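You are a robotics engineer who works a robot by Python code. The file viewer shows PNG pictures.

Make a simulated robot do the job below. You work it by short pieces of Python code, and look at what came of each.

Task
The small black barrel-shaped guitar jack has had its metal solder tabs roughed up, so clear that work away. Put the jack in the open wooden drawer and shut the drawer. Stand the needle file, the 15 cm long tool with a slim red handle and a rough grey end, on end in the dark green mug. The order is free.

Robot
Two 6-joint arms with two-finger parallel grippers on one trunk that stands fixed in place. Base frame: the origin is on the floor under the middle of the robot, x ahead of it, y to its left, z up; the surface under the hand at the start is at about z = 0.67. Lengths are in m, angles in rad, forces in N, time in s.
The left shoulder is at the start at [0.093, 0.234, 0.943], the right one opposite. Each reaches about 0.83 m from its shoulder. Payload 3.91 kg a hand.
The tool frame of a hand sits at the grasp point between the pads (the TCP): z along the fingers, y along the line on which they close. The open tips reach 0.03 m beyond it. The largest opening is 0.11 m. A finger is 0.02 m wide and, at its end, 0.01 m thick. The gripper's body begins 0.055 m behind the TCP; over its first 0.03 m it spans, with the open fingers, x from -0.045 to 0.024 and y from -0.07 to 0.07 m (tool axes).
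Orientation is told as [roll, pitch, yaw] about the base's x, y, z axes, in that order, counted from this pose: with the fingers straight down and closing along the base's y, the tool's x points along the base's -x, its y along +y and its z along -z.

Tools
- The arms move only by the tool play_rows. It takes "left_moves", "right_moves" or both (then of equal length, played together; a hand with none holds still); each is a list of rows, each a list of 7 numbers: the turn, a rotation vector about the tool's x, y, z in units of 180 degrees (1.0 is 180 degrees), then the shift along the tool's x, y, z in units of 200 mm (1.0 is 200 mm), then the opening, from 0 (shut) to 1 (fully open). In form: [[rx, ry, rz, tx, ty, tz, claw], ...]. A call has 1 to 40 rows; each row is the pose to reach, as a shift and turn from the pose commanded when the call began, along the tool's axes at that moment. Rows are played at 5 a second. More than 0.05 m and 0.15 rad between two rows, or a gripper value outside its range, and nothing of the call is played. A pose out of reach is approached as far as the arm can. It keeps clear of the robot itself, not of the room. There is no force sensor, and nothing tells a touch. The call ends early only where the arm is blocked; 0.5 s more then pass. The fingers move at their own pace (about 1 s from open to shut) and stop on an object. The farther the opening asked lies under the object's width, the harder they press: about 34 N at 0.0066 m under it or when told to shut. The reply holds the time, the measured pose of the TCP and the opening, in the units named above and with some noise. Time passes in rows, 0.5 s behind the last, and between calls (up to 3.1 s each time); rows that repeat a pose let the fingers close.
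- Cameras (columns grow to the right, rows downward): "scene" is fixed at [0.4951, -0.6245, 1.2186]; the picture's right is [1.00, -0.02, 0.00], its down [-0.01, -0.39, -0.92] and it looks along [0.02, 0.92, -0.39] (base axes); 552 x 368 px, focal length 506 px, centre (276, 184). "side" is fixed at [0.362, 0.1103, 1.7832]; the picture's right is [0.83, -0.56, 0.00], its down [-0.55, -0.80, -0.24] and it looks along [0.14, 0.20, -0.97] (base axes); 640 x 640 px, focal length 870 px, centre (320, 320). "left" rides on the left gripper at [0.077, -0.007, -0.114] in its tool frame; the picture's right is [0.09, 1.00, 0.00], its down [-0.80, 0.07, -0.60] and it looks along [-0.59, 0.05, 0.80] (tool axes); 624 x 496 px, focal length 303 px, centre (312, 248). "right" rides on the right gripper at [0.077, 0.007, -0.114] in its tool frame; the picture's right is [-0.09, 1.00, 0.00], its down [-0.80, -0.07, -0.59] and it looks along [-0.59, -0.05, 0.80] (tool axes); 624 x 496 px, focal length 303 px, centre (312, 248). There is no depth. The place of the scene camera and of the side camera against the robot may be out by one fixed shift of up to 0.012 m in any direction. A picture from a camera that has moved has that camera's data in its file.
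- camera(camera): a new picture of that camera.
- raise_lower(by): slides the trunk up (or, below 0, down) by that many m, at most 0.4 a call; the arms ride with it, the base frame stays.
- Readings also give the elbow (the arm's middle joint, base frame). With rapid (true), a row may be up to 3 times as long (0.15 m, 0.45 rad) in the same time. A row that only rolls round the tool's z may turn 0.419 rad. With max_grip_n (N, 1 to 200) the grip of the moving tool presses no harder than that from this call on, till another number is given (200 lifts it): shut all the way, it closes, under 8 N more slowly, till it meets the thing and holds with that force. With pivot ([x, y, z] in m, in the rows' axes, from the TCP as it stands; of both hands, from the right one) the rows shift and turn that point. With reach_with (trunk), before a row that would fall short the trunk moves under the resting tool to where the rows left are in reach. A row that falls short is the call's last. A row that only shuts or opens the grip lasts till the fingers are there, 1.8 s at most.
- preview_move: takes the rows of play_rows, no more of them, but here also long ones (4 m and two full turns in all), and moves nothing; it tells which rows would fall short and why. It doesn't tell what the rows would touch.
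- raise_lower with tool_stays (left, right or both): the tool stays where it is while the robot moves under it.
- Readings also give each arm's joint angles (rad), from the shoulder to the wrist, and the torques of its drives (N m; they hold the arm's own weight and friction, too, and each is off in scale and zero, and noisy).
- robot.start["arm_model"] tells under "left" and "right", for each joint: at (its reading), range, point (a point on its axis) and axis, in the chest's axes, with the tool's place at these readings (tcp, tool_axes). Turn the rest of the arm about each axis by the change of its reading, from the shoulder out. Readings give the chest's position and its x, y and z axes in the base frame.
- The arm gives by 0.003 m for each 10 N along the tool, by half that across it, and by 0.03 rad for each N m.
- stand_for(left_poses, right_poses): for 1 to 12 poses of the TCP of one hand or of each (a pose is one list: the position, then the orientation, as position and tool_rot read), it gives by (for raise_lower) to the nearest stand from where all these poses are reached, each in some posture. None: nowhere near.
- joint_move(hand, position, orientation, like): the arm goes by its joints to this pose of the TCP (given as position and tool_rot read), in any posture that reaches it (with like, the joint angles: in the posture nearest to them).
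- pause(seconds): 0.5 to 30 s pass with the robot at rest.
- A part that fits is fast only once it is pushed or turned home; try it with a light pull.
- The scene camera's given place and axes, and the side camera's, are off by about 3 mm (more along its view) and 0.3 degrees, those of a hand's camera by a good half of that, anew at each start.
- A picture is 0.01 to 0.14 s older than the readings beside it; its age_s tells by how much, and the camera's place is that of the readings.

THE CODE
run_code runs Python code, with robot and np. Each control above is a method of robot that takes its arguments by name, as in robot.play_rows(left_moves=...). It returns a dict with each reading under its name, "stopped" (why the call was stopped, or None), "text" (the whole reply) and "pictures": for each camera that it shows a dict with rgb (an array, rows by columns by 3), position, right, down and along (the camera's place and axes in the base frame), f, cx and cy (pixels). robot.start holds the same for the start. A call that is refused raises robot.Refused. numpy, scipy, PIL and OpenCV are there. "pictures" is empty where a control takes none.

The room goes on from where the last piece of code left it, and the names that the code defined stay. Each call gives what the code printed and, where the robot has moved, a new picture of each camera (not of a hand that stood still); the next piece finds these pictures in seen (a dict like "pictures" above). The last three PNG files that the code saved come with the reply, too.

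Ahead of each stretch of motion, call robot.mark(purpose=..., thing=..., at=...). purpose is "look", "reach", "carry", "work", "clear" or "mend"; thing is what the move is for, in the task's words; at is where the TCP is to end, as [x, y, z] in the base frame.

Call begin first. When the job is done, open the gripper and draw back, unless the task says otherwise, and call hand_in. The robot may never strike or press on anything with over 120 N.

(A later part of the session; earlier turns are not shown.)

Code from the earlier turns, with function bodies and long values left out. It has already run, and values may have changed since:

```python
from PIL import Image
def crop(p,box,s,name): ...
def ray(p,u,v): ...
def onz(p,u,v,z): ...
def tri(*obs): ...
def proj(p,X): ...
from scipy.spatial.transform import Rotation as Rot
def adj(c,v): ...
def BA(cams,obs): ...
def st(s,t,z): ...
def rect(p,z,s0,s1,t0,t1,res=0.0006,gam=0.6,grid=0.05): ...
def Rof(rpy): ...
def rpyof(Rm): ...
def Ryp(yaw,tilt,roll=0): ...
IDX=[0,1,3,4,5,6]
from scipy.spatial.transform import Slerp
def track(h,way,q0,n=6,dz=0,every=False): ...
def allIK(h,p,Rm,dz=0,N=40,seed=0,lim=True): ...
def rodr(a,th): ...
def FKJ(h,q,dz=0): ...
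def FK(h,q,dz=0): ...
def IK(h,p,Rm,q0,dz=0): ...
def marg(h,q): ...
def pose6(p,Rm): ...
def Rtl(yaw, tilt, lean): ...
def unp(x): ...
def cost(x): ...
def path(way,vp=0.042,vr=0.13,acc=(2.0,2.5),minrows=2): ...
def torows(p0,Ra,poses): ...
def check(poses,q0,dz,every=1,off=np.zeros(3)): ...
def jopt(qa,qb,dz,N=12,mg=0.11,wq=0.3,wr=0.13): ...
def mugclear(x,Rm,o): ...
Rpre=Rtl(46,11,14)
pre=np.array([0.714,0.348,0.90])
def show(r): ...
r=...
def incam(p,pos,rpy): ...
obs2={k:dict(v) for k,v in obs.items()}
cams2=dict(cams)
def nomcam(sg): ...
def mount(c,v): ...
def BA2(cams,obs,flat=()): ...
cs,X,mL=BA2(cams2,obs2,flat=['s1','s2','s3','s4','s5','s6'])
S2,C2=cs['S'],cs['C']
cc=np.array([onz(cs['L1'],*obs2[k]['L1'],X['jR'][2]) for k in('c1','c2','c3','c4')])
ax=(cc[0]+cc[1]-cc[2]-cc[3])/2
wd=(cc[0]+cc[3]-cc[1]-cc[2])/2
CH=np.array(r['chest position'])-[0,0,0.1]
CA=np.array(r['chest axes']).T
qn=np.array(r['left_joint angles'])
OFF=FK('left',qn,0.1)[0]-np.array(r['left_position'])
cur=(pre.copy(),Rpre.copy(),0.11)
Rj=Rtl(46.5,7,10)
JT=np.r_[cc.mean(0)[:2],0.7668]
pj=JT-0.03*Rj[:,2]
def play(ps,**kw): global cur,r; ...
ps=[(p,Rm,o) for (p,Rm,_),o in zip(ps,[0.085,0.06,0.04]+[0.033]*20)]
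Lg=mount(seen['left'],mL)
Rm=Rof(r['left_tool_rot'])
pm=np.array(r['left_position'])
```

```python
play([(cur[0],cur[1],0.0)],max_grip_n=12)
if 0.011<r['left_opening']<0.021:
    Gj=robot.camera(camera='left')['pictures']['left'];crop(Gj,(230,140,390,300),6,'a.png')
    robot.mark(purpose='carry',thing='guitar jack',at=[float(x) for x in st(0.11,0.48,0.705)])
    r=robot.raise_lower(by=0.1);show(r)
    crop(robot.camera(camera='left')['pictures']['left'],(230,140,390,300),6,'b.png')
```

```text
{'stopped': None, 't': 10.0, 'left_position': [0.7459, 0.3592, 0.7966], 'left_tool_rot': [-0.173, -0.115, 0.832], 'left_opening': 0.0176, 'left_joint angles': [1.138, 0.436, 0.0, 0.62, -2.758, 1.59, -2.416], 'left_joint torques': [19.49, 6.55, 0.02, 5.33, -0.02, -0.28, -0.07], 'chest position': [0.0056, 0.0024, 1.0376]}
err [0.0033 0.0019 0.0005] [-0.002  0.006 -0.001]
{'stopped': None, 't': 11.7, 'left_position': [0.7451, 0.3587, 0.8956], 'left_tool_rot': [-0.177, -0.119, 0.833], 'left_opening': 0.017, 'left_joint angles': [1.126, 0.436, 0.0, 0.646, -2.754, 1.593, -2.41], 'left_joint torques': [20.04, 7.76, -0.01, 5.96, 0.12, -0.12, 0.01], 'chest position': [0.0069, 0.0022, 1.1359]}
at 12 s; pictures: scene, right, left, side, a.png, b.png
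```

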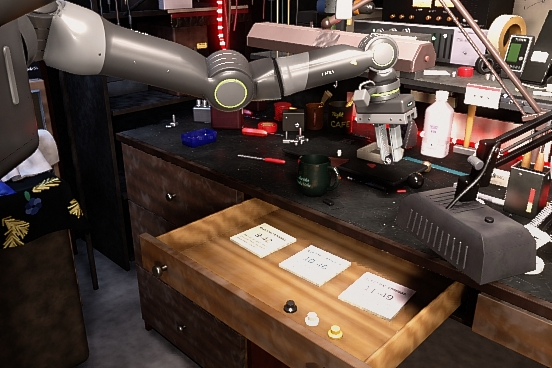

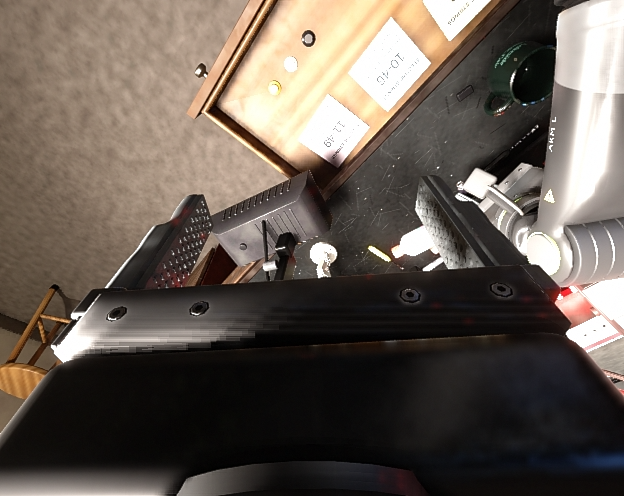

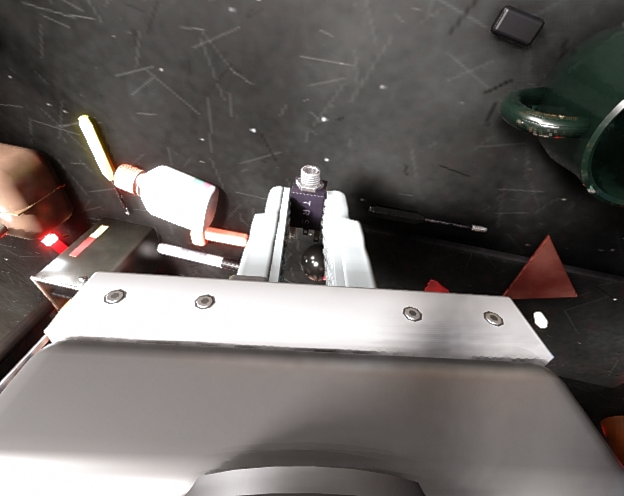

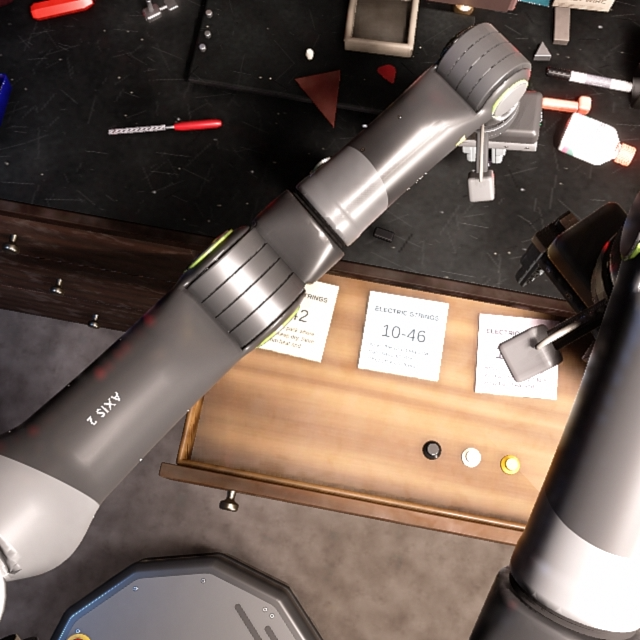

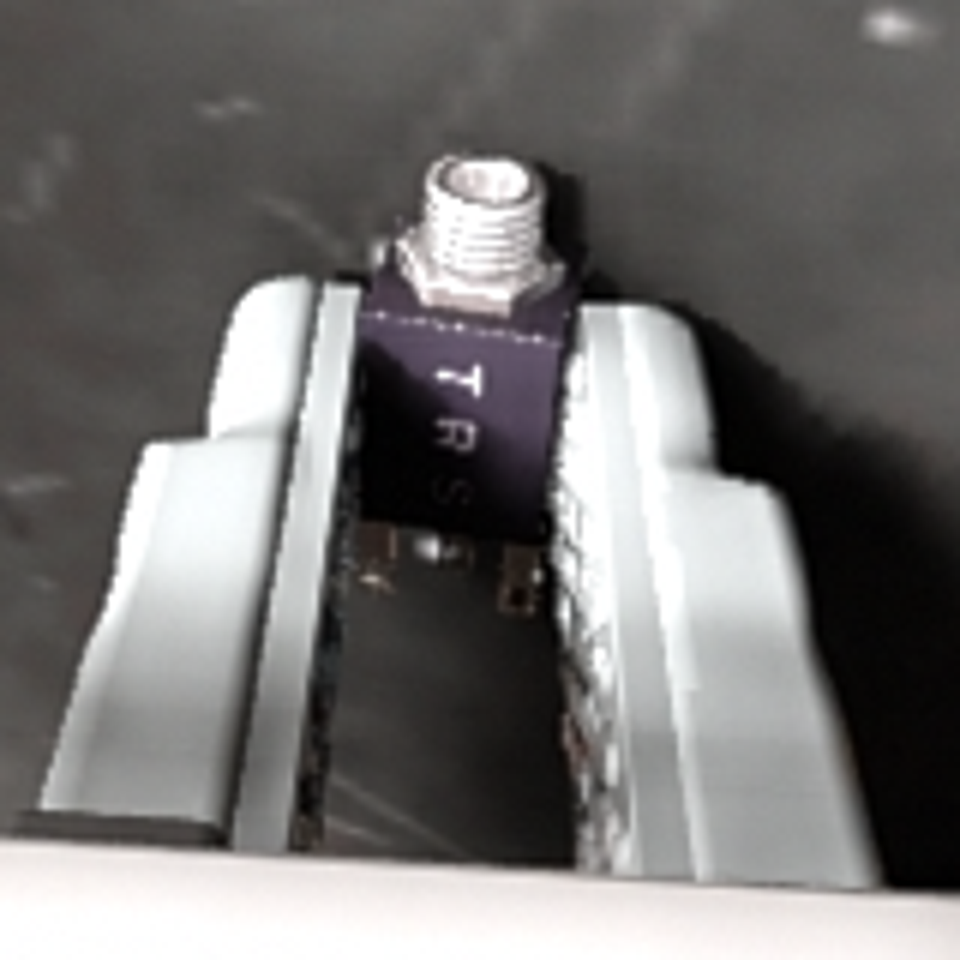

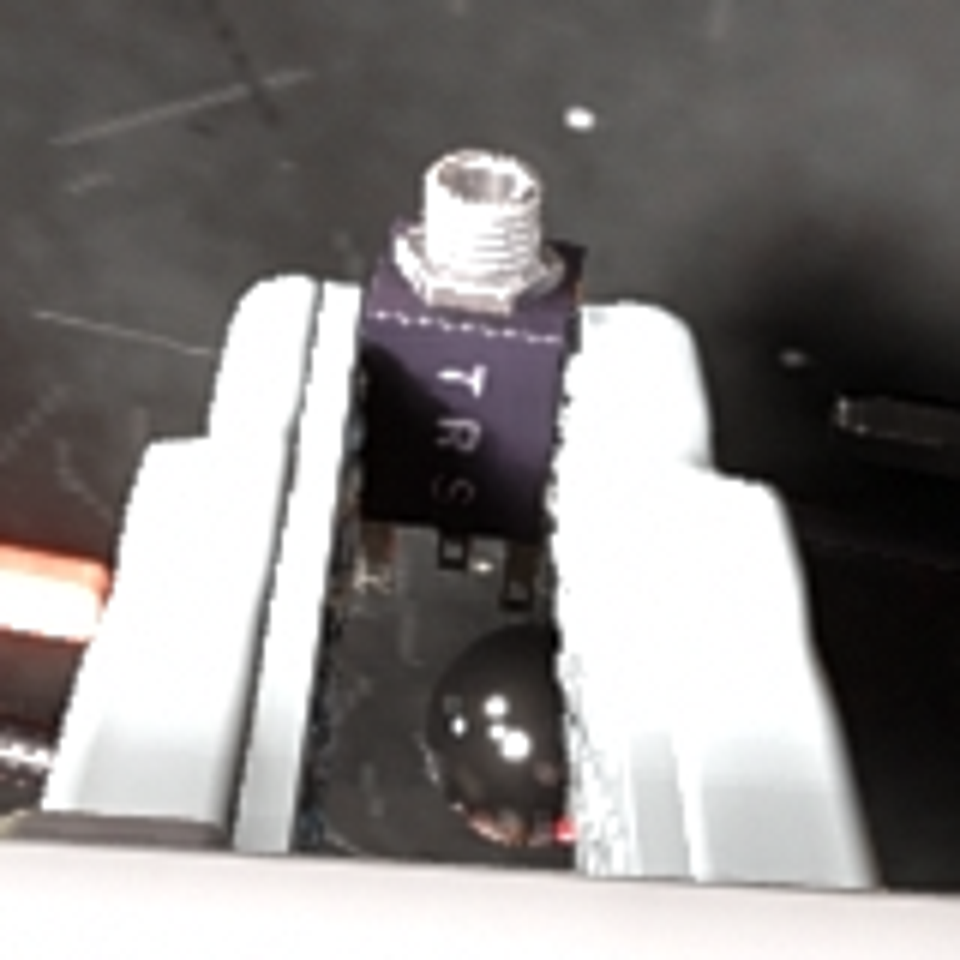

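```python
def sync(dz):
    global CH,CA,qn,OFF
    CH=np.array(r['chest position'])-[0,0,dz];CA=np.array(r['chest axes']).T
    qn=np.array(r['left_joint angles']);OFF=FK('left',qn,dz)[0]-np.array(r['left_position'])
dz=0.2;sync(dz)
cur=(np.array([0.7453,0.3589,0.8958]),Rj,0.0)
print('floor',tri((C2,130+526/4,180+313/4),(S2,321,362.5)))
Rp=Rtl(15,6,13);pp=st(0.10,0.49,0.7075)
w=[cur,(np.array([0.60,0.31,0.85]),Rtl(30,7,16),0),(st(0.12,0.52,0.775),Rtl(17,8,18),0),(pp+[0,0,0.025],Rp,0),(pp,Rp,0)]
ps_carry=path(w,vp=0.036,acc=(2,4));q=check(ps_carry,qn,dz,1,OFF)
print(robot.preview_move(left_moves=torows(cur[0],cur[1],ps_carry))['text'])
def tipw(s,t,z,Rm,o=0): return (st(s,t,z)-0.03*Rm[:,2],Rm,o)
for s in(0.11,0.015):
    w=[(pp,Rp,0.03),(pp+[0,0,0.035]-0.005*Rp[:,2],Rtl(18,5,17),0.03),tipw(s,0.43,0.755,Rtl(35,2,30)),tipw(s,0.36,0.757,Rtl(45,0,40)),tipw(s,0.335,0.735,Rtl(45,0,42)),tipw(s,0.345,0.712,Rtl(45,2,42)),tipw(s,0.48,0.712,Rtl(45,14,36)),tipw(s,0.635,0.712,Rtl(45,28,30))]
    ps=path(w,vp=0.03);check(ps,q,dz,2,OFF)
    print(len(ps_carry),robot.preview_move(left_moves=torows(cur[0],cur[1],ps_carry[1::2]+ps))['text'])
```

```text
floor (array([0.4805, 0.2942, 0.6693]), [0.0001, 0.0001])
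0 [0.738 0.356 0.894] [ 1.09  0.44  0.72 -2.74  1.63 -2.4 ] m 0.12  elb [0.41 0.33 1.02] wr [0.7  0.36 1.08]
1 [0.714 0.347 0.888] [ 0.98  0.44  0.94 -2.69  1.72 -2.39] m 0.18  elb [0.39 0.34 0.99] wr [0.67 0.36 1.08]
2 [0.683 0.335 0.879] [ 0.86  0.45  1.16 -2.62  1.78 -2.38] m 0.22  elb [0.37 0.35 0.96] wr [0.64 0.35 1.07]
3 [0.652 0.325 0.869] [ 0.75  0.45  1.33 -2.57  1.83 -2.37] m 0.18  elb [0.34 0.36 0.93] wr [0.61 0.35 1.05]
4 [0.621 0.315 0.858] [ 0.66  0.46  1.48 -2.52  1.85 -2.37] m 0.15  elb [0.32 0.37 0.91] wr [0.57 0.34 1.04]
5 [0.59  0.308 0.846] [ 0.56  0.46  1.61 -2.48  1.87 -2.38] m 0.14  elb [0.29 0.37 0.89] wr [0.54 0.34 1.03]
6 [0.559 0.301 0.834] [ 0.47  0.46  1.73 -2.45  1.87 -2.39] m 0.13  elb [0.26 0.38 0.87] wr [0.51 0.34 1.02]
7 [0.528 0.296 0.82 ] [ 0.38  0.47  1.83 -2.43  1.87 -2.4 ] m 0.14  elb [0.24 0.38 0.86] wr [0.48 0.33 1.  ]
8 [0.498 0.291 0.805] [ 0.29  0.46  1.91 -2.41  1.85 -2.43] m 0.15  elb [0.21 0.39 0.84] wr [0.45 0.33 0.99]
9 [0.469 0.286 0.787] [ 0.2   0.45  1.98 -2.42  1.83 -2.47] m 0.18  elb [0.17 0.38 0.83] wr [0.42 0.33 0.97]
10 [0.442 0.281 0.766] [ 0.12  0.42  2.03 -2.46  1.82 -2.53] m 0.19  elb [0.14 0.38 0.82] wr [0.4  0.32 0.95]
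11 [0.421 0.277 0.745] [ 0.07  0.35  2.04 -2.57  1.86 -2.6 ] m 0.15  elb [0.13 0.35 0.81] wr [0.39 0.31 0.93]
12 [0.417 0.276 0.725] [ 0.04  0.31  2.   -2.62  1.82 -2.66] m 0.19  elb [0.12 0.34 0.8 ] wr [0.39 0.31 0.91]
13 [0.417 0.276 0.712] [ 0.03  0.3   1.97 -2.64  1.79 -2.68] m 0.22  elb [0.11 0.34 0.8 ] wr [0.39 0.31 0.9 ]
14 [0.417 0.276 0.708] [ 0.02  0.29  1.96 -2.65  1.77 -2.69] m 0.21  elb [0.11 0.34 0.8 ] wr [0.39 0.31 0.89]
worst 0.124
every row is in reach
0 [0.417 0.276 0.715] [ 0.03  0.31  1.98 -2.62  1.79 -2.67] m 0.22  elb [0.11 0.34 0.8 ] wr [0.39 0.31 0.9 ]
2 [0.412 0.273 0.76 ] [ 0.03  0.42  2.09 -2.41  1.8  -2.43] m 0.21  elb [0.12 0.38 0.82] wr [0.37 0.32 0.94]
4 [0.379 0.244 0.78 ] [-0.09  0.41  2.27 -2.37  1.69 -2.17] m 0.25  elb [0.07 0.37 0.81] wr [0.32 0.31 0.95]
6 [0.337 0.207 0.781] [-0.29  0.25  2.41 -2.47  1.56 -2.14] m 0.11  elb [-0.    0.32  0.81] wr [0.26 0.29 0.93]
8 [0.301 0.174 0.76 ] [-0.48  0.02  2.42 -2.55  1.44 -2.37] m 0.10  elb [-0.07  0.24  0.82] wr [0.21 0.26 0.9 ]
10 [0.327 0.199 0.735] [-0.45  0.08  2.31 -2.59  1.3  -2.36] m 0.20  elb [-0.06  0.26  0.81] wr [0.23 0.27 0.88]
12 [0.368 0.238 0.735] [-0.33  0.22  2.25 -2.63  1.28 -2.22] m 0.23  elb [-0.02  0.31  0.81] wr [0.26 0.29 0.89]
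14 [0.409 0.278 0.736] [-0.23  0.33  2.16 -2.66  1.26 -2.13] m 0.20  elb [0.02 0.35 0.81] wr [0.3  0.31 0.89]
16 [0.451 0.317 0.735] [-0.13  0.4   2.06 -2.7   1.22 -2.09] m 0.16  elb [0.05 0.37 0.81] wr [0.33 0.33 0.89]
18 [0.491 0.355 0.735] [-0.04  0.46  1.94 -2.75  1.17 -2.07] m 0.11  elb [0.09 0.39 0.82] wr [0.37 0.35 0.88]
20 [0.507 0.371 0.735] [-0.01  0.47  1.88 -2.77  1.15 -2.07] m 0.09  elb [0.1  0.39 0.82] wr [0.38 0.36 0.88]
worst 0.064
15 every row is in reach
0 [0.417 0.276 0.715] [ 0.03  0.31  1.98 -2.62  1.79 -2.67] m 0.22  elb [0.11 0.34 0.8 ] wr [0.39 0.31 0.9 ]
2 [0.405 0.281 0.76 ] [ 0.01  0.46  2.1  -2.38  1.77 -2.42] m 0.23  elb [0.11 0.39 0.82] wr [0.37 0.33 0.94]
4 [0.352 0.297 0.776] [-0.18  0.67  2.26 -2.2   1.54 -2.2 ] m 0.26  elb [0.04 0.45 0.86] wr [0.3  0.36 0.95]
6 [0.295 0.302 0.781] [-0.47  0.86  2.37 -2.14  1.17 -2.06] m 0.14  elb [-0.04  0.49  0.93] wr [0.23 0.38 0.95]
8 [0.255 0.261 0.78 ] [-0.66  0.66  2.47 -2.27  1.05 -2.07] m 0.04  elb [-0.11  0.43  0.92] wr [0.17 0.34 0.93]
10 [0.236 0.244 0.74 ] [-0.74  0.43  2.37 -2.29  1.01 -2.35] m 0.14  elb [-0.15  0.36  0.9 ] wr [0.14 0.33 0.88]
12 [0.276 0.282 0.735] [-0.65  0.53  2.32 -2.37  0.96 -2.2 ] m 0.19  elb [-0.11  0.4   0.89] wr [0.17 0.35 0.88]
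14 [0.319 0.322 0.735] [-0.53  0.63  2.25 -2.43  0.95 -2.07] m 0.26  elb [-0.07  0.43  0.89] wr [0.21 0.37 0.89]
16 [0.361 0.363 0.736] [-0.43  0.7   2.16 -2.48  0.95 -1.99] m 0.35  elb [-0.04  0.46  0.89] wr [0.25 0.39 0.89]
18 [0.403 0.403 0.735] [-0.32  0.74  2.05 -2.54  0.95 -1.97] m 0.33  elb [-0.    0.47  0.89] wr [0.28 0.41 0.89]
20 [0.436 0.434 0.735] [-0.24  0.75  1.95 -2.58  0.94 -1.97] m 0.28  elb [0.03 0.47 0.88] wr [0.31 0.43 0.88]
21 [0.44  0.438 0.735] [-0.23  0.75  1.94 -2.58  0.94 -1.97] m 0.28  elb [0.03 0.47 0.88] wr [0.32 0.43 0.88]
worst 0.042
15 every row is in reach
at 12 s; pictures: scene, side
```

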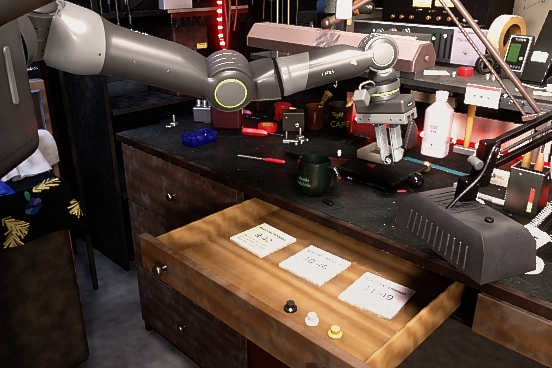

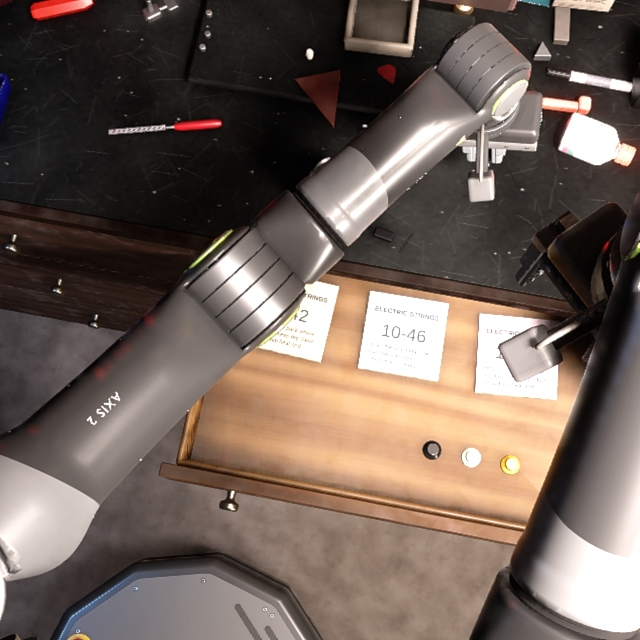

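```python
def boxpts(x,y,z,n=(3,3,3)):
    return np.array([[a,b,c] for a in np.linspace(*x,n[0]) for b in np.linspace(*y,n[1]) for c in np.linspace(*z,n[2])])
def handpts(o):
    tip=np.r_[boxpts((-.01,.01),(o/2,o/2+.009),(0.018,0.03),(2,2,3)),boxpts((-.01,.01),(-o/2-.009,-o/2),(0.018,0.03),(2,2,3))]
    fin=np.r_[boxpts((-.012,.012),(o/2,o/2+.018),(-0.055,0.005),(2,2,7)),boxpts((-.012,.012),(-o/2-.018,-o/2),(-0.055,0.005),(2,2,7))]
    body=np.r_[boxpts((-.045,.024),(-.07,.07),(-.085,-.055),(5,9,2)),boxpts((-.035,.035),(-.068,.068),(-.13,-.085),(3,7,3)),boxpts((-.066,-.03),(-.03,.03),(-.135,-.07),(2,3,3)),boxpts((-.045,.045),(-.045,.045),(-.22,-.13),(3,3,4)),boxpts((.06,.105),(-.025,.011),(-.14,-.10))]
    return tip,fin,body
def tost(W): return np.c_[(W[:,0]-W[:,1])/2**.5,(W[:,0]+W[:,1])/2**.5,W[:,2]]
def dbox(Q,lo,hi):
    d=np.maximum(np.array(lo)-Q,Q-np.array(hi));return np.linalg.norm(np.maximum(d,0),axis=1)+np.minimum(d.max(1),0)
MUG=np.array([0.598,0.430,0.839])
def dworld(W,tf):
    Q=tost(W)
    ds={'front':dbox(Q,(-.03,tf,.655),(.516,tf+.027,.7345)),'side':dbox(Q,(-.013,tf+.016,.66),(.001,.7,.73)),'floor':dbox(Q,(-.013,tf+.016,.66),(.5,.9,.6693)),
    'knob':dbox(Q,(.043,tf-.026,.685),(.067,tf,.709)),'bench':dbox(Q,(-1,.648,.735),(1,1.3,.76)),'cab':dbox(Q,(-1,.645,0),(-.03,1.3,.74)),
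    'mug':np.hypot(np.maximum(np.linalg.norm(W[:,:2]-MUG[:2],axis=1)-0.042,0),np.maximum(np.abs(W[:,2]-0.80)-0.04,0)),'mugh':np.linalg.norm(W-st(0.165,0.73,0.803),axis=1)-0.03}
    k=min(ds,key=lambda k:ds[k].min());return round(float(ds[k].min()),4),k
def clear(p,Rm,o,tf=0.3657): return [dworld(p+h@Rm.T,tf) for h in handpts(o)]
for p,Rm,o in ps_carry: print(p.round(3),clear(p,Rm,0.017))
def contact(s,tf,z,Rm,o=0):
    p=st(s,0,z)-0.03*Rm[:,2];tm=tost(p+handpts(o)[0]@Rm.T)[:,1].max();return p+st(0,tf-tm,0)
for tf in(0.3657,0.643):
  res_=[]
  for s in(0.015,0.105):
    for yaw in(-20,-10,0,10,20,30,45,60):
        for ta in(0,10,20,30,40):
            for ln in(0,10,20,30):
                Rm=Rtl(yaw,ta,ln);p=contact(s,tf,0.712,Rm);c=clear(p,Rm,0,tf)
                if c[1][0]<0.002 or c[2][0]<0.012: continue
                q_,e=IK('left',p+OFF,Rm,[-0.3,0.3,0,2.2,-2.6,1.4,-2.5],dz);m=marg('left',q_)
                if m>0.08 and e<1e-3: res_.append((round(m,2),s,yaw,ta,ln,c[1],c[2],q_[IDX].round(1).tolist(),FK('left',q_,dz)[2][3].round(2).tolist()))
  print(tf,len(res_))
  for s in(0.015,0.105):
    for x in sorted([x for x in res_ if x[1]==s],reverse=True)[:9]: print(x)
```

```text
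[0.738 0.356 0.894] [(0.0856, 'mugh'), (0.0875, 'mugh'), (0.0979, 'mug')]
[0.714 0.347 0.888] [(0.0693, 'mugh'), (0.0719, 'mugh'), (0.0869, 'mug')]
[0.683 0.335 0.879] [(0.0536, 'mugh'), (0.0569, 'mugh'), (0.0746, 'mug')]
[0.652 0.325 0.869] [(0.0425, 'mugh'), (0.045, 'mugh'), (0.064, 'mug')]
[0.621 0.315 0.858] [(0.0429, 'mugh'), (0.0435, 'mugh'), (0.0534, 'mug')]
[0.59  0.308 0.846] [(0.0538, 'bench'), (0.0519, 'mug'), (0.0429, 'mug')]
[0.559 0.301 0.834] [(0.0477, 'bench'), (0.0645, 'mug'), (0.0339, 'mug')]
[0.528 0.296 0.82 ] [(0.0569, 'bench'), (0.0664, 'bench'), (0.0422, 'mug')]
[0.498 0.291 0.805] [(0.0756, 'bench'), (0.0769, 'bench'), (0.0626, 'mug')]
[0.469 0.286 0.787] [(0.0828, 'floor'), (0.0937, 'bench'), (0.0765, 'bench')]
[0.442 0.281 0.766] [(0.0622, 'floor'), (0.083, 'floor'), (0.0696, 'side')]
[0.421 0.277 0.745] [(0.0417, 'floor'), (0.0634, 'floor'), (0.0517, 'side')]
[0.417 0.276 0.725] [(0.0213, 'floor'), (0.0433, 'floor'), (0.0333, 'side')]
[0.417 0.276 0.712] [(0.0085, 'floor'), (0.0305, 'floor'), (0.0226, 'side')]
[0.417 0.276 0.708] [(0.0042, 'floor'), (0.0262, 'floor'), (0.0196, 'side')]
0.3657 1
(np.float64(0.09), 0.015, 30, 30, 30, (0.0055, 'front'), (0.0485, 'front'), [-0.8, 0.0, 2.4, -2.8, 0.9, -2.7], [-0.17, 0.21, 0.89])
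0.643 42
(np.float64(0.58), 0.015, 30, 20, 20, (0.0021, 'front'), (0.012, 'bench'), [-0.1, 0.8, 1.9, -2.3, 1.2, -2.4], [0.07, 0.49, 0.9])
(np.float64(0.54), 0.015, 60, 10, 30, (0.0076, 'front'), (0.0124, 'bench'), [-0.2, 0.8, 1.9, -2.3, 1.1, -1.9], [0.05, 0.49, 0.9])
(np.float64(0.45), 0.015, 60, 10, 20, (0.0072, 'front'), (0.0192, 'bench'), [-0.1, 0.8, 1.9, -2.4, 1.4, -1.9], [0.09, 0.48, 0.89])
(np.float64(0.44), 0.015, 45, 10, 10, (0.0025, 'front'), (0.0271, 'bench'), [0.0, 0.7, 1.8, -2.4, 1.6, -2.2], [0.12, 0.47, 0.88])
(np.float64(0.37), 0.015, 45, 20, 20, (0.0067, 'front'), (0.0176, 'bench'), [-0.1, 0.8, 1.9, -2.5, 1.2, -2.1], [0.07, 0.48, 0.88])
(np.float64(0.37), 0.015, 30, 20, 10, (0.0034, 'front'), (0.0258, 'bench'), [-0.0, 0.7, 1.9, -2.5, 1.4, -2.4], [0.09, 0.47, 0.88])
(np.float64(0.36), 0.015, 30, 30, 20, (0.0062, 'front'), (0.0137, 'bench'), [-0.2, 0.8, 1.9, -2.5, 1.0, -2.3], [0.04, 0.48, 0.89])
(np.float64(0.34), 0.015, 60, 10, 10, (0.0061, 'bench'), (0.0316, 'bench'), [0.1, 0.7, 1.8, -2.5, 1.6, -1.9], [0.12, 0.46, 0.87])
(np.float64(0.33), 0.015, 10, 40, 10, (0.0049, 'front'), (0.0136, 'bench'), [-0.2, 0.8, 1.9, -2.5, 0.9, -2.7], [0.02, 0.48, 0.89])
(np.float64(0.36), 0.105, 30, 20, 20, (0.0021, 'front'), (0.012, 'bench'), [0.1, 0.6, 1.8, -2.5, 1.4, -2.4], [0.14, 0.42, 0.85])
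(np.float64(0.33), 0.105, 60, 10, 30, (0.0076, 'front'), (0.0124, 'bench'), [0.1, 0.6, 1.8, -2.5, 1.3, -1.9], [0.12, 0.42, 0.84])
(np.float64(0.24), 0.105, 10, 30, 10, (0.0022, 'front'), (0.014, 'bench'), [0.1, 0.5, 1.8, -2.6, 1.3, -2.8], [0.12, 0.42, 0.84])
(np.float64(0.23), 0.105, 60, 10, 20, (0.0072, 'front'), (0.0172, 'mug'), [0.2, 0.5, 1.8, -2.6, 1.5, -1.9], [0.16, 0.4, 0.84])
(np.float64(0.16), 0.105, 45, 20, 20, (0.0067, 'front'), (0.0176, 'bench'), [0.1, 0.5, 1.8, -2.7, 1.4, -2.1], [0.14, 0.4, 0.83])
(np.float64(0.16), 0.105, 30, 30, 20, (0.0062, 'front'), (0.0137, 'bench'), [0.0, 0.5, 1.9, -2.7, 1.2, -2.4], [0.11, 0.4, 0.83])
(np.float64(0.16), 0.105, 10, 40, 10, (0.0049, 'front'), (0.0136, 'bench'), [-0.0, 0.5, 1.9, -2.7, 1.1, -2.7], [0.09, 0.4, 0.83])
(np.float64(0.15), 0.105, 30, 20, 10, (0.0034, 'front'), (0.0258, 'bench'), [0.2, 0.5, 1.8, -2.7, 1.5, -2.4], [0.16, 0.4, 0.83])
(np.float64(0.12), 0.105, 20, 30, 10, (0.0046, 'front'), (0.0214, 'bench'), [0.1, 0.5, 1.9, -2.7, 1.4, -2.6], [0.13, 0.4, 0.83])
at 12 s; pictures: none, as the robot has not moved
```

```python
def fingerdense(o):
    return np.concatenate([np.r_[boxpts((-.01,.01),(sg*o/2,sg*(o/2+.009)),(0.005,0.03),(2,2,26)),boxpts((-.012,.012),(sg*o/2,sg*(o/2+.018)),(-0.055,0.005),(2,2,61))] for sg in(1,-1)])
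FD=fingerdense(0)
def contact(s,tf,z,Rm):
    p=st(s,0,z)-0.03*Rm[:,2];Q=tost(p+FD@Rm.T);tm=Q[Q[:,2]<0.7345,1].max();return p+st(0,tf-tm,0)
tf=0.3657;res_=[]
for s in(0.015,0.105):
    for yaw in(0,15,30,45,60,75):
        for ta in(-20,-10,0,10,20,30):
            for ln in(10,20,30,40):
                Rm=Rtl(yaw,ta,ln);p=contact(s,tf,0.714,Rm);c=clear(p,Rm,0,tf)
                if c[2][0]<0.012: continue
                q_,e=IK('left',p+OFF,Rm,[-0.3,0.3,0,2.2,-2.6,1.4,-2.5],dz);m=marg('left',q_)
                q2_,e2=IK('left',p+OFF+st(0,-0.008,0.038),Rm,q_,dz);m=min(m,marg('left',q2_))
                if m>0.03 and e<1e-3: res_.append((round(float(m),2),s,yaw,ta,ln,c[2],q_[IDX].round(1).tolist(),FK('left',q_,dz)[2][3].round(2).tolist()))
for s in(0.015,0.105):
    for x in sorted([x for x in res_ if x[1]==s],reverse=True)[:12]: print(x)
```

```text
(0.22, 0.015, 30, -20, 40, (0.0169, 'front'), [-0.4, 0.6, 2.2, -1.8, 1.5, -2.5], [-0.05, 0.42, 0.87])
(0.19, 0.015, 15, -10, 40, (0.0208, 'front'), [-0.4, 0.6, 2.2, -1.9, 1.5, -2.7], [-0.04, 0.42, 0.86])
(0.17, 0.015, 45, -20, 40, (0.026, 'front'), [-0.5, 0.6, 2.2, -1.9, 1.2, -2.4], [-0.08, 0.43, 0.89])
(0.16, 0.015, 30, -20, 30, (0.0257, 'front'), [-0.4, 0.5, 2.2, -2.0, 1.7, -2.4], [-0.02, 0.41, 0.85])
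(0.14, 0.015, 30, -10, 40, (0.0262, 'front'), [-0.5, 0.6, 2.3, -2.0, 1.3, -2.5], [-0.07, 0.42, 0.88])
(0.13, 0.015, 0, 0, 40, (0.017, 'side'), [-0.4, 0.6, 2.2, -1.9, 1.5, -2.9], [-0.04, 0.42, 0.86])
(0.12, 0.015, 60, -20, 40, (0.0335, 'front'), [-0.6, 0.6, 2.3, -2.0, 1.1, -2.2], [-0.11, 0.42, 0.9])
(0.12, 0.015, 45, -20, 30, (0.0309, 'front'), [-0.5, 0.6, 2.3, -2.0, 1.5, -2.2], [-0.05, 0.42, 0.87])
(0.12, 0.015, 15, 0, 40, (0.026, 'front'), [-0.5, 0.6, 2.3, -2.0, 1.3, -2.7], [-0.08, 0.42, 0.88])
(0.12, 0.015, 15, -10, 30, (0.0277, 'side'), [-0.4, 0.5, 2.3, -2.1, 1.7, -2.6], [-0.02, 0.39, 0.84])
(0.09, 0.015, 45, -10, 40, (0.0339, 'front'), [-0.6, 0.6, 2.3, -2.1, 1.1, -2.3], [-0.1, 0.41, 0.89])
(0.09, 0.015, 45, -20, 20, (0.0361, 'front'), [-0.3, 0.5, 2.3, -2.2, 1.7, -2.1], [-0.02, 0.39, 0.84])
(0.1, 0.105, 0, 10, 30, (0.0134, 'front'), [-0.3, 0.1, 2.3, -2.5, 1.8, -2.9], [0.0, 0.27, 0.8])
(0.09, 0.105, 45, -10, 30, (0.0128, 'front'), [-0.3, 0.1, 2.3, -2.5, 1.7, -2.2], [-0.0, 0.28, 0.8])
(0.08, 0.105, 75, -20, 20, (0.0162, 'front'), [-0.3, 0.1, 2.3, -2.6, 1.8, -1.8], [0.0, 0.26, 0.79])
(0.07, 0.105, 30, 0, 30, (0.0181, 'front'), [-0.3, 0.1, 2.3, -2.6, 1.7, -2.5], [-0.01, 0.26, 0.8])
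(0.06, 0.105, 30, -10, 30, (0.0154, 'front'), [-0.2, 0.2, 2.2, -2.4, 1.8, -2.4], [0.02, 0.29, 0.79])
(0.05, 0.105, 15, 10, 30, (0.0142, 'front'), [-0.3, 0.0, 2.3, -2.6, 1.7, -2.7], [-0.02, 0.25, 0.8])
(0.05, 0.105, 15, 0, 30, (0.0181, 'front'), [-0.2, 0.1, 2.3, -2.5, 1.8, -2.7], [0.02, 0.27, 0.79])
at 12 s; pictures: none, as the robot has not moved
```

```python
Rp=Rtl(20,6,13);pp=st(0.10,0.49,0.7075)
w=[cur,(np.array([0.60,0.30,0.85]),Rtl(32,7,16),0),(st(0.125,0.52,0.775),Rtl(22,7,18),0),(pp+[0,0,0.025],Rp,0),(pp,Rp,0)]
ps_carry=path(w,vp=0.036,acc=(2,4));q=check(ps_carry,qn,dz,20,OFF)
print(min(min(c[0] for c in clear(p,Rm,0.017)) for p,Rm,o in ps_carry[:-3]))
pv=robot.preview_move(left_moves=torows(cur[0],cur[1],ps_carry))['text'];print(pv)
if 'every row' in pv:
    robot.mark(purpose='carry',thing='guitar jack',at=[float(x) for x in pp])
    play(ps_carry)
    crop(robot.camera(camera='left')['pictures']['left'],(230,140,390,300),6,'a.png')
    crop(robot.camera(camera='scene')['pictures']['scene'],(180,200,300,300),8,'b.png')
```

```text
0 [0.738 0.355 0.894] [ 1.09  0.44  0.72 -2.74  1.63 -2.4 ] m 0.12  elb [0.41 0.33 1.02] wr [0.7  0.36 1.08]
14 [0.417 0.276 0.708] [ 0.02  0.28  1.97 -2.68  1.77 -2.61] m 0.19  elb [0.11 0.33 0.8 ] wr [0.38 0.31 0.89]
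worst 0.12
0.0379
every row is in reach
{'stopped': None, 't': 14.9, 'left_position': [0.4129, 0.2725, 0.7092], 'left_tool_rot': [-0.23, -0.105, 0.371], 'left_opening': 0.017, 'left_joint angles': [0.009, 0.279, 0.0, 1.976, -2.684, 1.761, -2.618], 'left_joint torques': [5.71, 3.67, -0.05, 5.85, 0.11, -0.2, -0.01], 'chest position': [0.0033, 0.0015, 1.1375]}
err [-0.0043 -0.0033  0.0017] [-0.001 -0.003 -0.002]
at 15 s; pictures: scene, left, side, a.png, b.png
```

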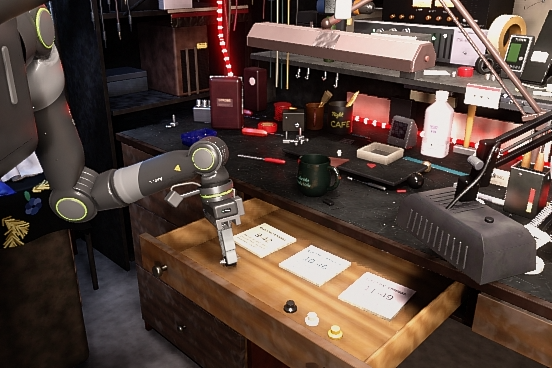

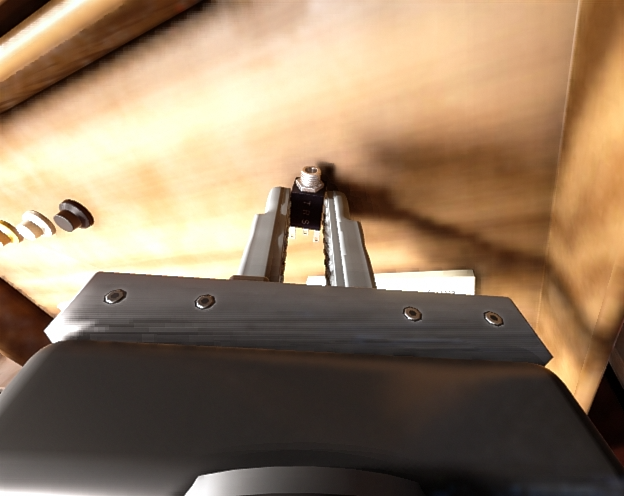

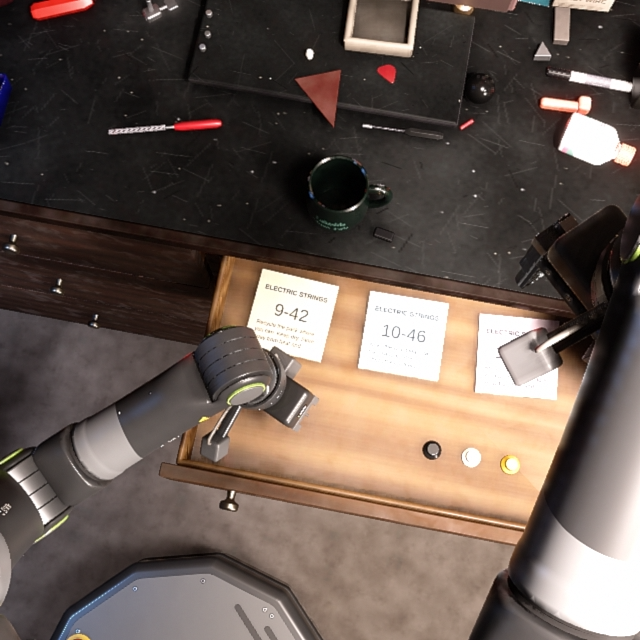

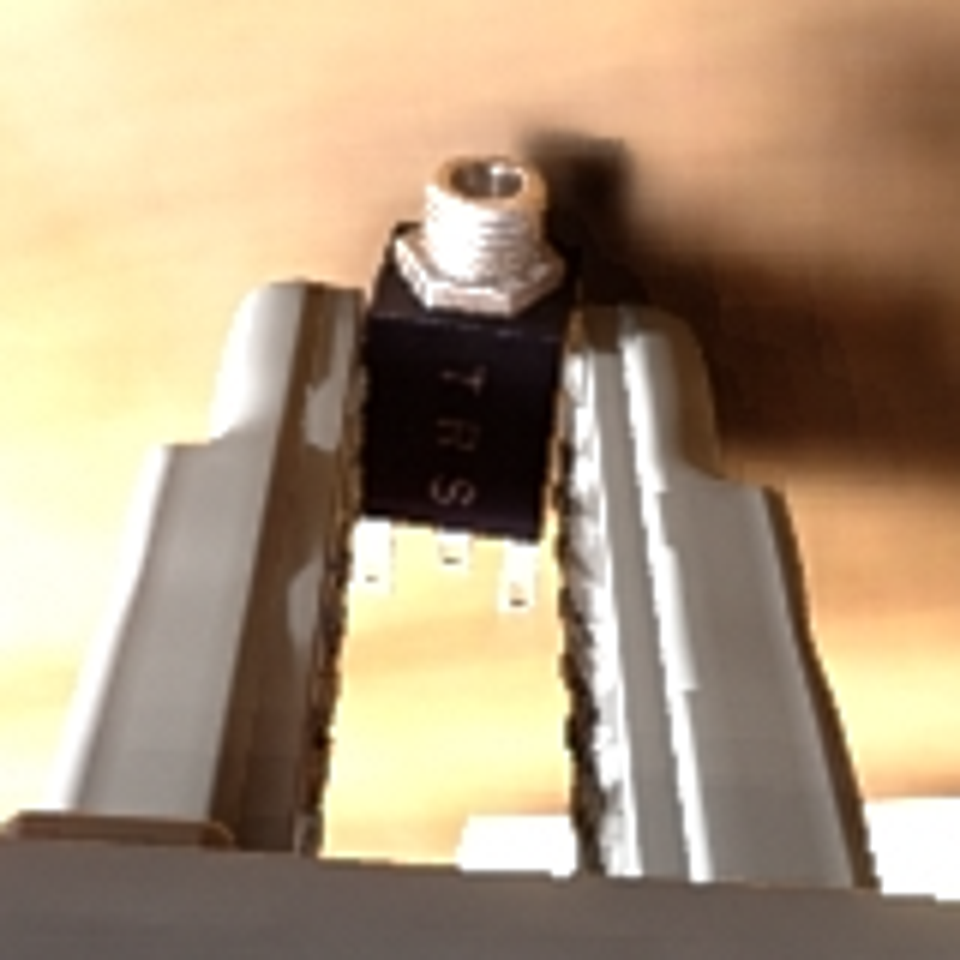

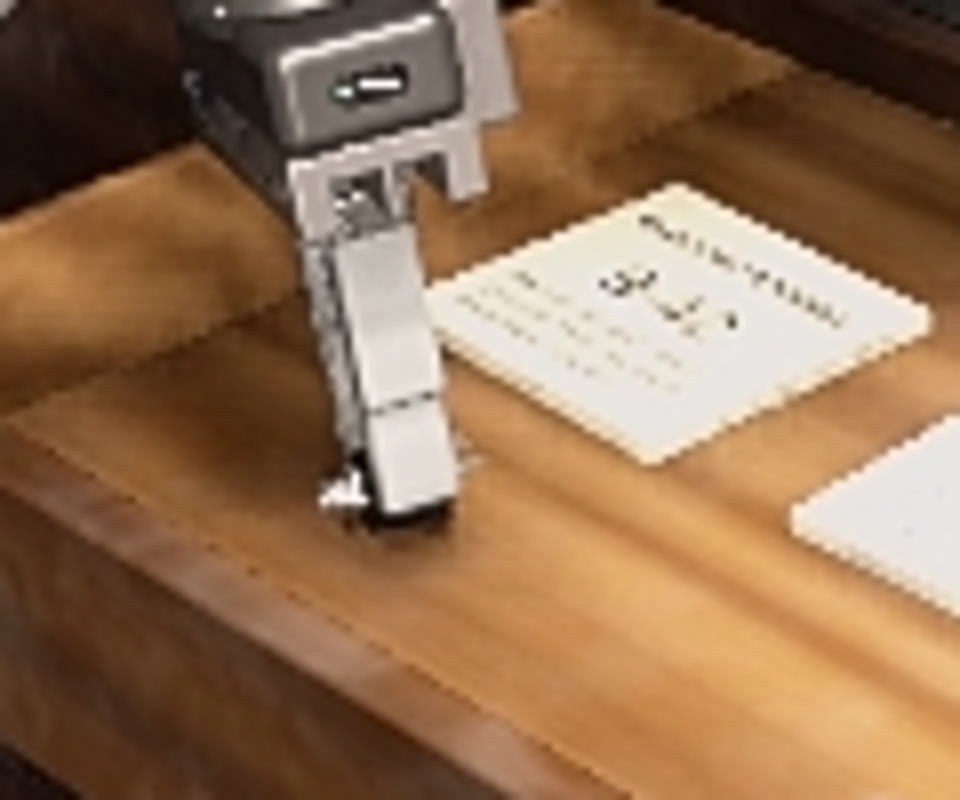

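```python
Cn=dict(C2);Cn['rgb']=seen['scene']['rgb'];Sn=dict(S2);Sn['rgb']=seen['side']['rgb']
crop(Cn,(440,270,552,368),10,'a.png')
crop(Cn,(125,215,205,295),12,'b.png')
Image.fromarray(rect(Cn,0.733,0.3,0.7,0.553,0.723,res=0.0003,grid=0.01,gam=0.5)).save('c.png')
```

```text
at 15 s; pictures: a.png, b.png, c.png
```

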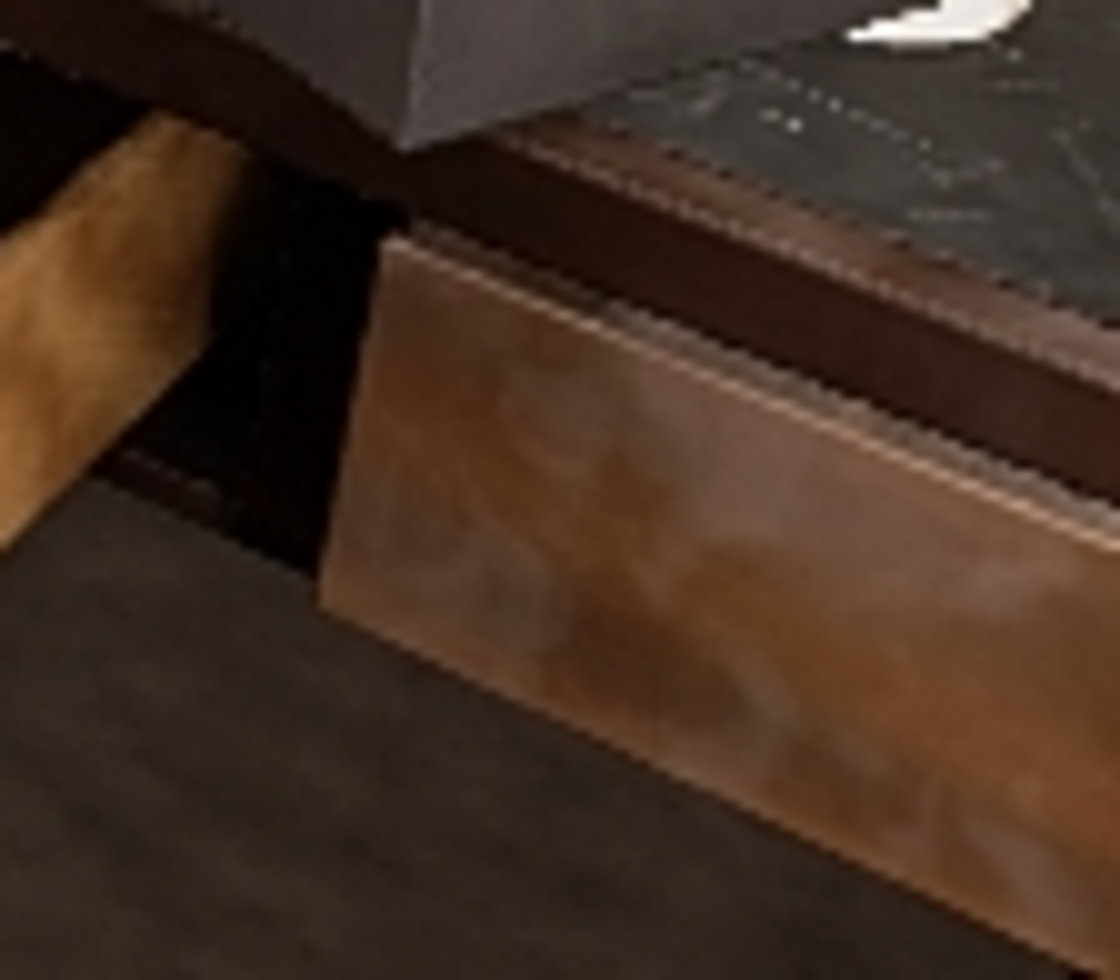

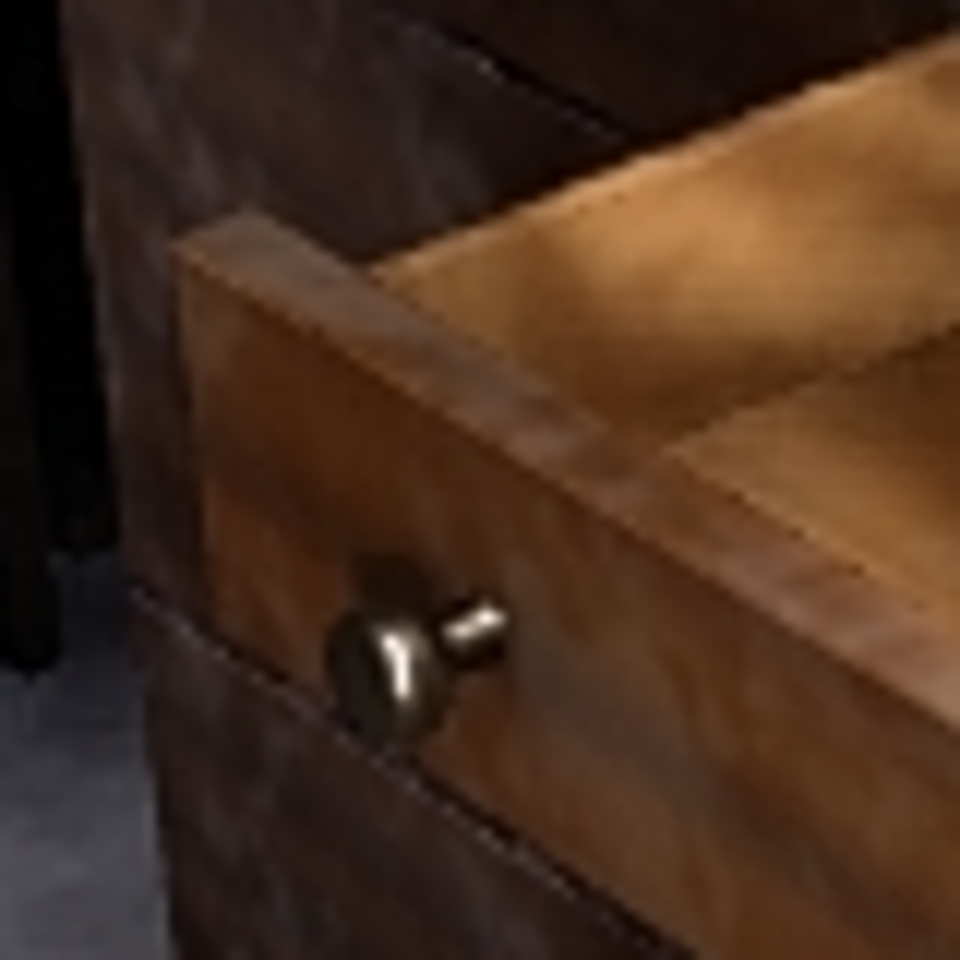

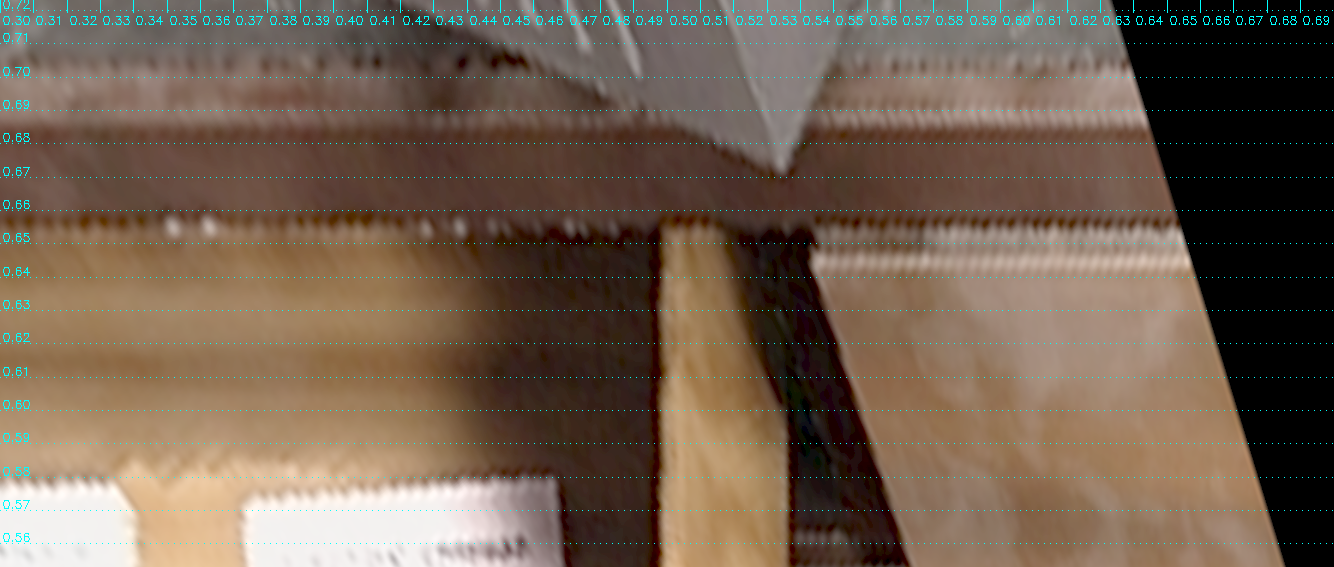

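```python
sync(dz)
cur=(np.array([0.4145,0.2742,0.7078]),Rp,0.0)
pr=cur[0]-[0,0,0.0022]
rel=[(pr,Rp,0.0),(pr,Rp,0.030)]
Ra_=Rtl(30,-6,35);Rb_=Rtl(40,18,18);sP=0.012
pc=contact(sP,0.3657,0.713,Ra_);n=st(0,1,0)
w=[(pr,Rp,0.03),(pr-0.03*Rp[:,2],Rp,0.03),tipw(0.06,0.44,0.745,Rtl(25,0,25),0.015),tipw(0.025,0.375,0.76,Rtl(30,-6,35),0.0),(pc-0.02*n+[0,0,0.03],Ra_,0),(pc-0.012*n,Ra_,0)]
ps_go=path(w,vp=0.028,acc=(2,2));q=check(ps_go,qn,dz,1,OFF)
for p,Rm,o in ps_go: print(tost((p+0.03*Rm[:,2])[None])[0].round(3),round(o,3),clear(p,Rm,max(o,0.01)))
sl=Slerp([0,1],Rot.from_matrix([Ra_,Rb_]))
tfs=[0.3537,0.360,0.367,0.377,0.392,0.412,0.434,0.456,0.478,0.50,0.522,0.544,0.566,0.586,0.603,0.616,0.625,0.630,0.632]
ps_push=[]
for t_ in tfs[1:]:
    a=np.clip((t_-0.375)/(0.61-0.375),0,1);a=a*a*(3-2*a);Rm=sl(a).as_matrix();ps_push.append((contact(sP,t_,0.713,Rm),Rm,0.0))
check(ps_push,q,dz,3,OFF)
for (p,Rm,o),t_ in zip(ps_push,tfs[1:]): print(t_,clear(p,Rm,0,max(t_,0.3657)))
print(clear(contact(sP,0.647,0.713,Rb_),Rb_,0,0.647))
print(len(rel+ps_go+ps_push),robot.preview_move(left_moves=torows(cur[0],cur[1],rel+ps_go+ps_push))['text'])
```

```text
0 [0.414 0.276 0.712] [ 0.02  0.29  1.97 -2.67  1.77 -2.61] m 0.20  elb [0.11 0.34 0.8 ] wr [0.38 0.31 0.9 ]
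1 [0.41  0.279 0.732] [ 0.03  0.33  2.03 -2.62  1.82 -2.56] m 0.19  elb [0.11 0.35 0.81] wr [0.38 0.31 0.92]
2 [0.393 0.28  0.752] [-0.    0.41  2.11 -2.49  1.83 -2.46] m 0.18  elb [0.1  0.37 0.82] wr [0.36 0.32 0.94]
3 [0.37  0.28  0.765] [-0.07  0.51  2.18 -2.31  1.75 -2.35] m 0.26  elb [0.08 0.41 0.83] wr [0.33 0.34 0.95]
4 [0.344 0.28  0.773] [-0.16  0.62  2.23 -2.16  1.62 -2.28] m 0.28  elb [0.05 0.44 0.85] wr [0.31 0.35 0.95]
5 [0.318 0.276 0.78 ] [-0.26  0.71  2.27 -2.04  1.47 -2.24] m 0.24  elb [0.02 0.46 0.88] wr [0.28 0.36 0.95]
6 [0.292 0.269 0.784] [-0.36  0.76  2.32 -1.97  1.36 -2.24] m 0.20  elb [-0.01  0.47  0.9 ] wr [0.25 0.37 0.94]
7 [0.267 0.259 0.784] [-0.44  0.75  2.37 -1.99  1.32 -2.24] m 0.14  elb [-0.04  0.47  0.9 ] wr [0.23 0.36 0.94]
8 [0.245 0.245 0.779] [-0.5   0.67  2.42 -2.06  1.35 -2.27] m 0.09  elb [-0.07  0.44  0.9 ] wr [0.21 0.35 0.94]
9 [0.229 0.235 0.763] [-0.56  0.57  2.42 -2.12  1.38 -2.35] m 0.10  elb [-0.09  0.41  0.88] wr [0.19 0.34 0.92]
10 [0.233 0.238 0.744] [-0.55  0.53  2.35 -2.14  1.37 -2.43] m 0.16  elb [-0.09  0.4   0.88] wr [0.19 0.34 0.9 ]
11 [0.235 0.24  0.737] [-0.55  0.52  2.32 -2.14  1.37 -2.44] m 0.19  elb [-0.09  0.4   0.88] wr [0.2  0.34 0.9 ]
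worst 0.092
[0.105 0.488 0.683] 0.03 [(0.0074, 'floor'), (0.0294, 'floor'), (0.0211, 'side')]
[0.1   0.488 0.703] 0.03 [(0.0269, 'floor'), (0.0489, 'floor'), (0.0374, 'side')]
[0.089 0.475 0.723] 0.024 [(0.0474, 'floor'), (0.0498, 'side'), (0.0539, 'side')]
[0.074 0.456 0.737] 0.019 [(0.0487, 'front'), (0.0407, 'side'), (0.0612, 'side')]
[0.057 0.437 0.746] 0.014 [(0.0352, 'front'), (0.035, 'side'), (0.0628, 'side')]
[0.043 0.414 0.754] 0.009 [(0.02, 'front'), (0.0351, 'side'), (0.0648, 'side')]
[0.032 0.39  0.759] 0.003 [(0.0173, 'front'), (0.033, 'front'), (0.0691, 'side')]
[0.021 0.365 0.759] 0.0 [(0.0159, 'front'), (0.031, 'front'), (0.072, 'front')]
[0.015 0.339 0.754] 0.0 [(0.0179, 'front'), (0.0262, 'front'), (0.0647, 'front')]
[0.012 0.321 0.739] 0.0 [(0.0299, 'front'), (0.0247, 'front'), (0.0496, 'front')]
[0.012 0.326 0.719] 0.0 [(0.0246, 'front'), (0.0145, 'front'), (0.0343, 'front')]
[0.012 0.329 0.713] 0.0 [(0.0207, 'knob'), (0.0097, 'front'), (0.0296, 'front')]
0 [0.239 0.245 0.737] [-0.54  0.54  2.31 -2.12  1.35 -2.44] m 0.20  elb [-0.08  0.41  0.88] wr [0.2  0.35 0.9 ]
3 [0.262 0.267 0.738] [-0.48  0.64  2.25 -2.05  1.31 -2.42] m 0.26  elb [-0.06  0.44  0.89] wr [0.22 0.37 0.9 ]
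6 [0.309 0.313 0.739] [-0.39  0.74  2.18 -2.1   1.25 -2.31] m 0.33  elb [-0.02  0.47  0.9 ] wr [0.26 0.39 0.91]
9 [0.358 0.359 0.74 ] [-0.29  0.75  2.14 -2.33  1.28 -2.17] m 0.38  elb [0.01 0.47 0.89] wr [0.29 0.4  0.92]
12 [0.403 0.4   0.74 ] [-0.19  0.74  2.04 -2.47  1.31 -2.13] m 0.39  elb [0.04 0.47 0.88] wr [0.32 0.41 0.92]
15 [0.43  0.427 0.74 ] [-0.12  0.78  1.93 -2.43  1.28 -2.17] m 0.43  elb [0.06 0.48 0.89] wr [0.35 0.43 0.91]
17 [0.435 0.432 0.74 ] [-0.1   0.78  1.9  -2.42  1.27 -2.18] m 0.44  elb [0.07 0.48 0.89] wr [0.35 0.43 0.91]
worst 0.201
0.36 [(0.0165, 'front'), (0.0059, 'front'), (0.0316, 'front')]
0.367 [(0.0108, 'front'), (0.0012, 'front'), (0.0333, 'front')]
0.377 [(0.0108, 'front'), (0.0012, 'front'), (0.0333, 'front')]
0.392 [(0.0105, 'front'), (0.0012, 'front'), (0.0338, 'front')]
0.412 [(0.0093, 'front'), (0.0006, 'front'), (0.0355, 'front')]
0.434 [(0.0079, 'front'), (0.0003, 'front'), (0.0384, 'front')]
0.456 [(0.006, 'front'), (0.0, 'front'), (0.0419, 'front')]
0.478 [(0.0042, 'front'), (0.0002, 'front'), (0.0455, 'front')]
0.5 [(0.0023, 'front'), (0.0, 'front'), (0.0482, 'front')]
0.522 [(0.0002, 'front'), (0.0, 'front'), (0.0499, 'front')]
0.544 [(0.0, 'front'), (0.0016, 'front'), (0.0519, 'front')]
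0.566 [(0.0, 'front'), (0.0031, 'front'), (0.0536, 'front')]
0.586 [(0.0, 'front'), (0.004, 'front'), (0.0502, 'bench')]
0.603 [(0.0, 'front'), (0.0044, 'front'), (0.0371, 'bench')]
0.616 [(0.0, 'front'), (0.0044, 'front'), (0.0277, 'bench')]
0.625 [(0.0, 'front'), (0.0044, 'front'), (0.0231, 'bench')]
0.63 [(0.0, 'front'), (0.0044, 'front'), (0.0218, 'bench')]
0.632 [(0.0, 'front'), (0.0044, 'front'), (0.0215, 'bench')]
[(0.0, 'front'), (0.0044, 'front'), (0.0167, 'bench')]
32 every row is in reach
at 15 s; pictures: scene, side
```

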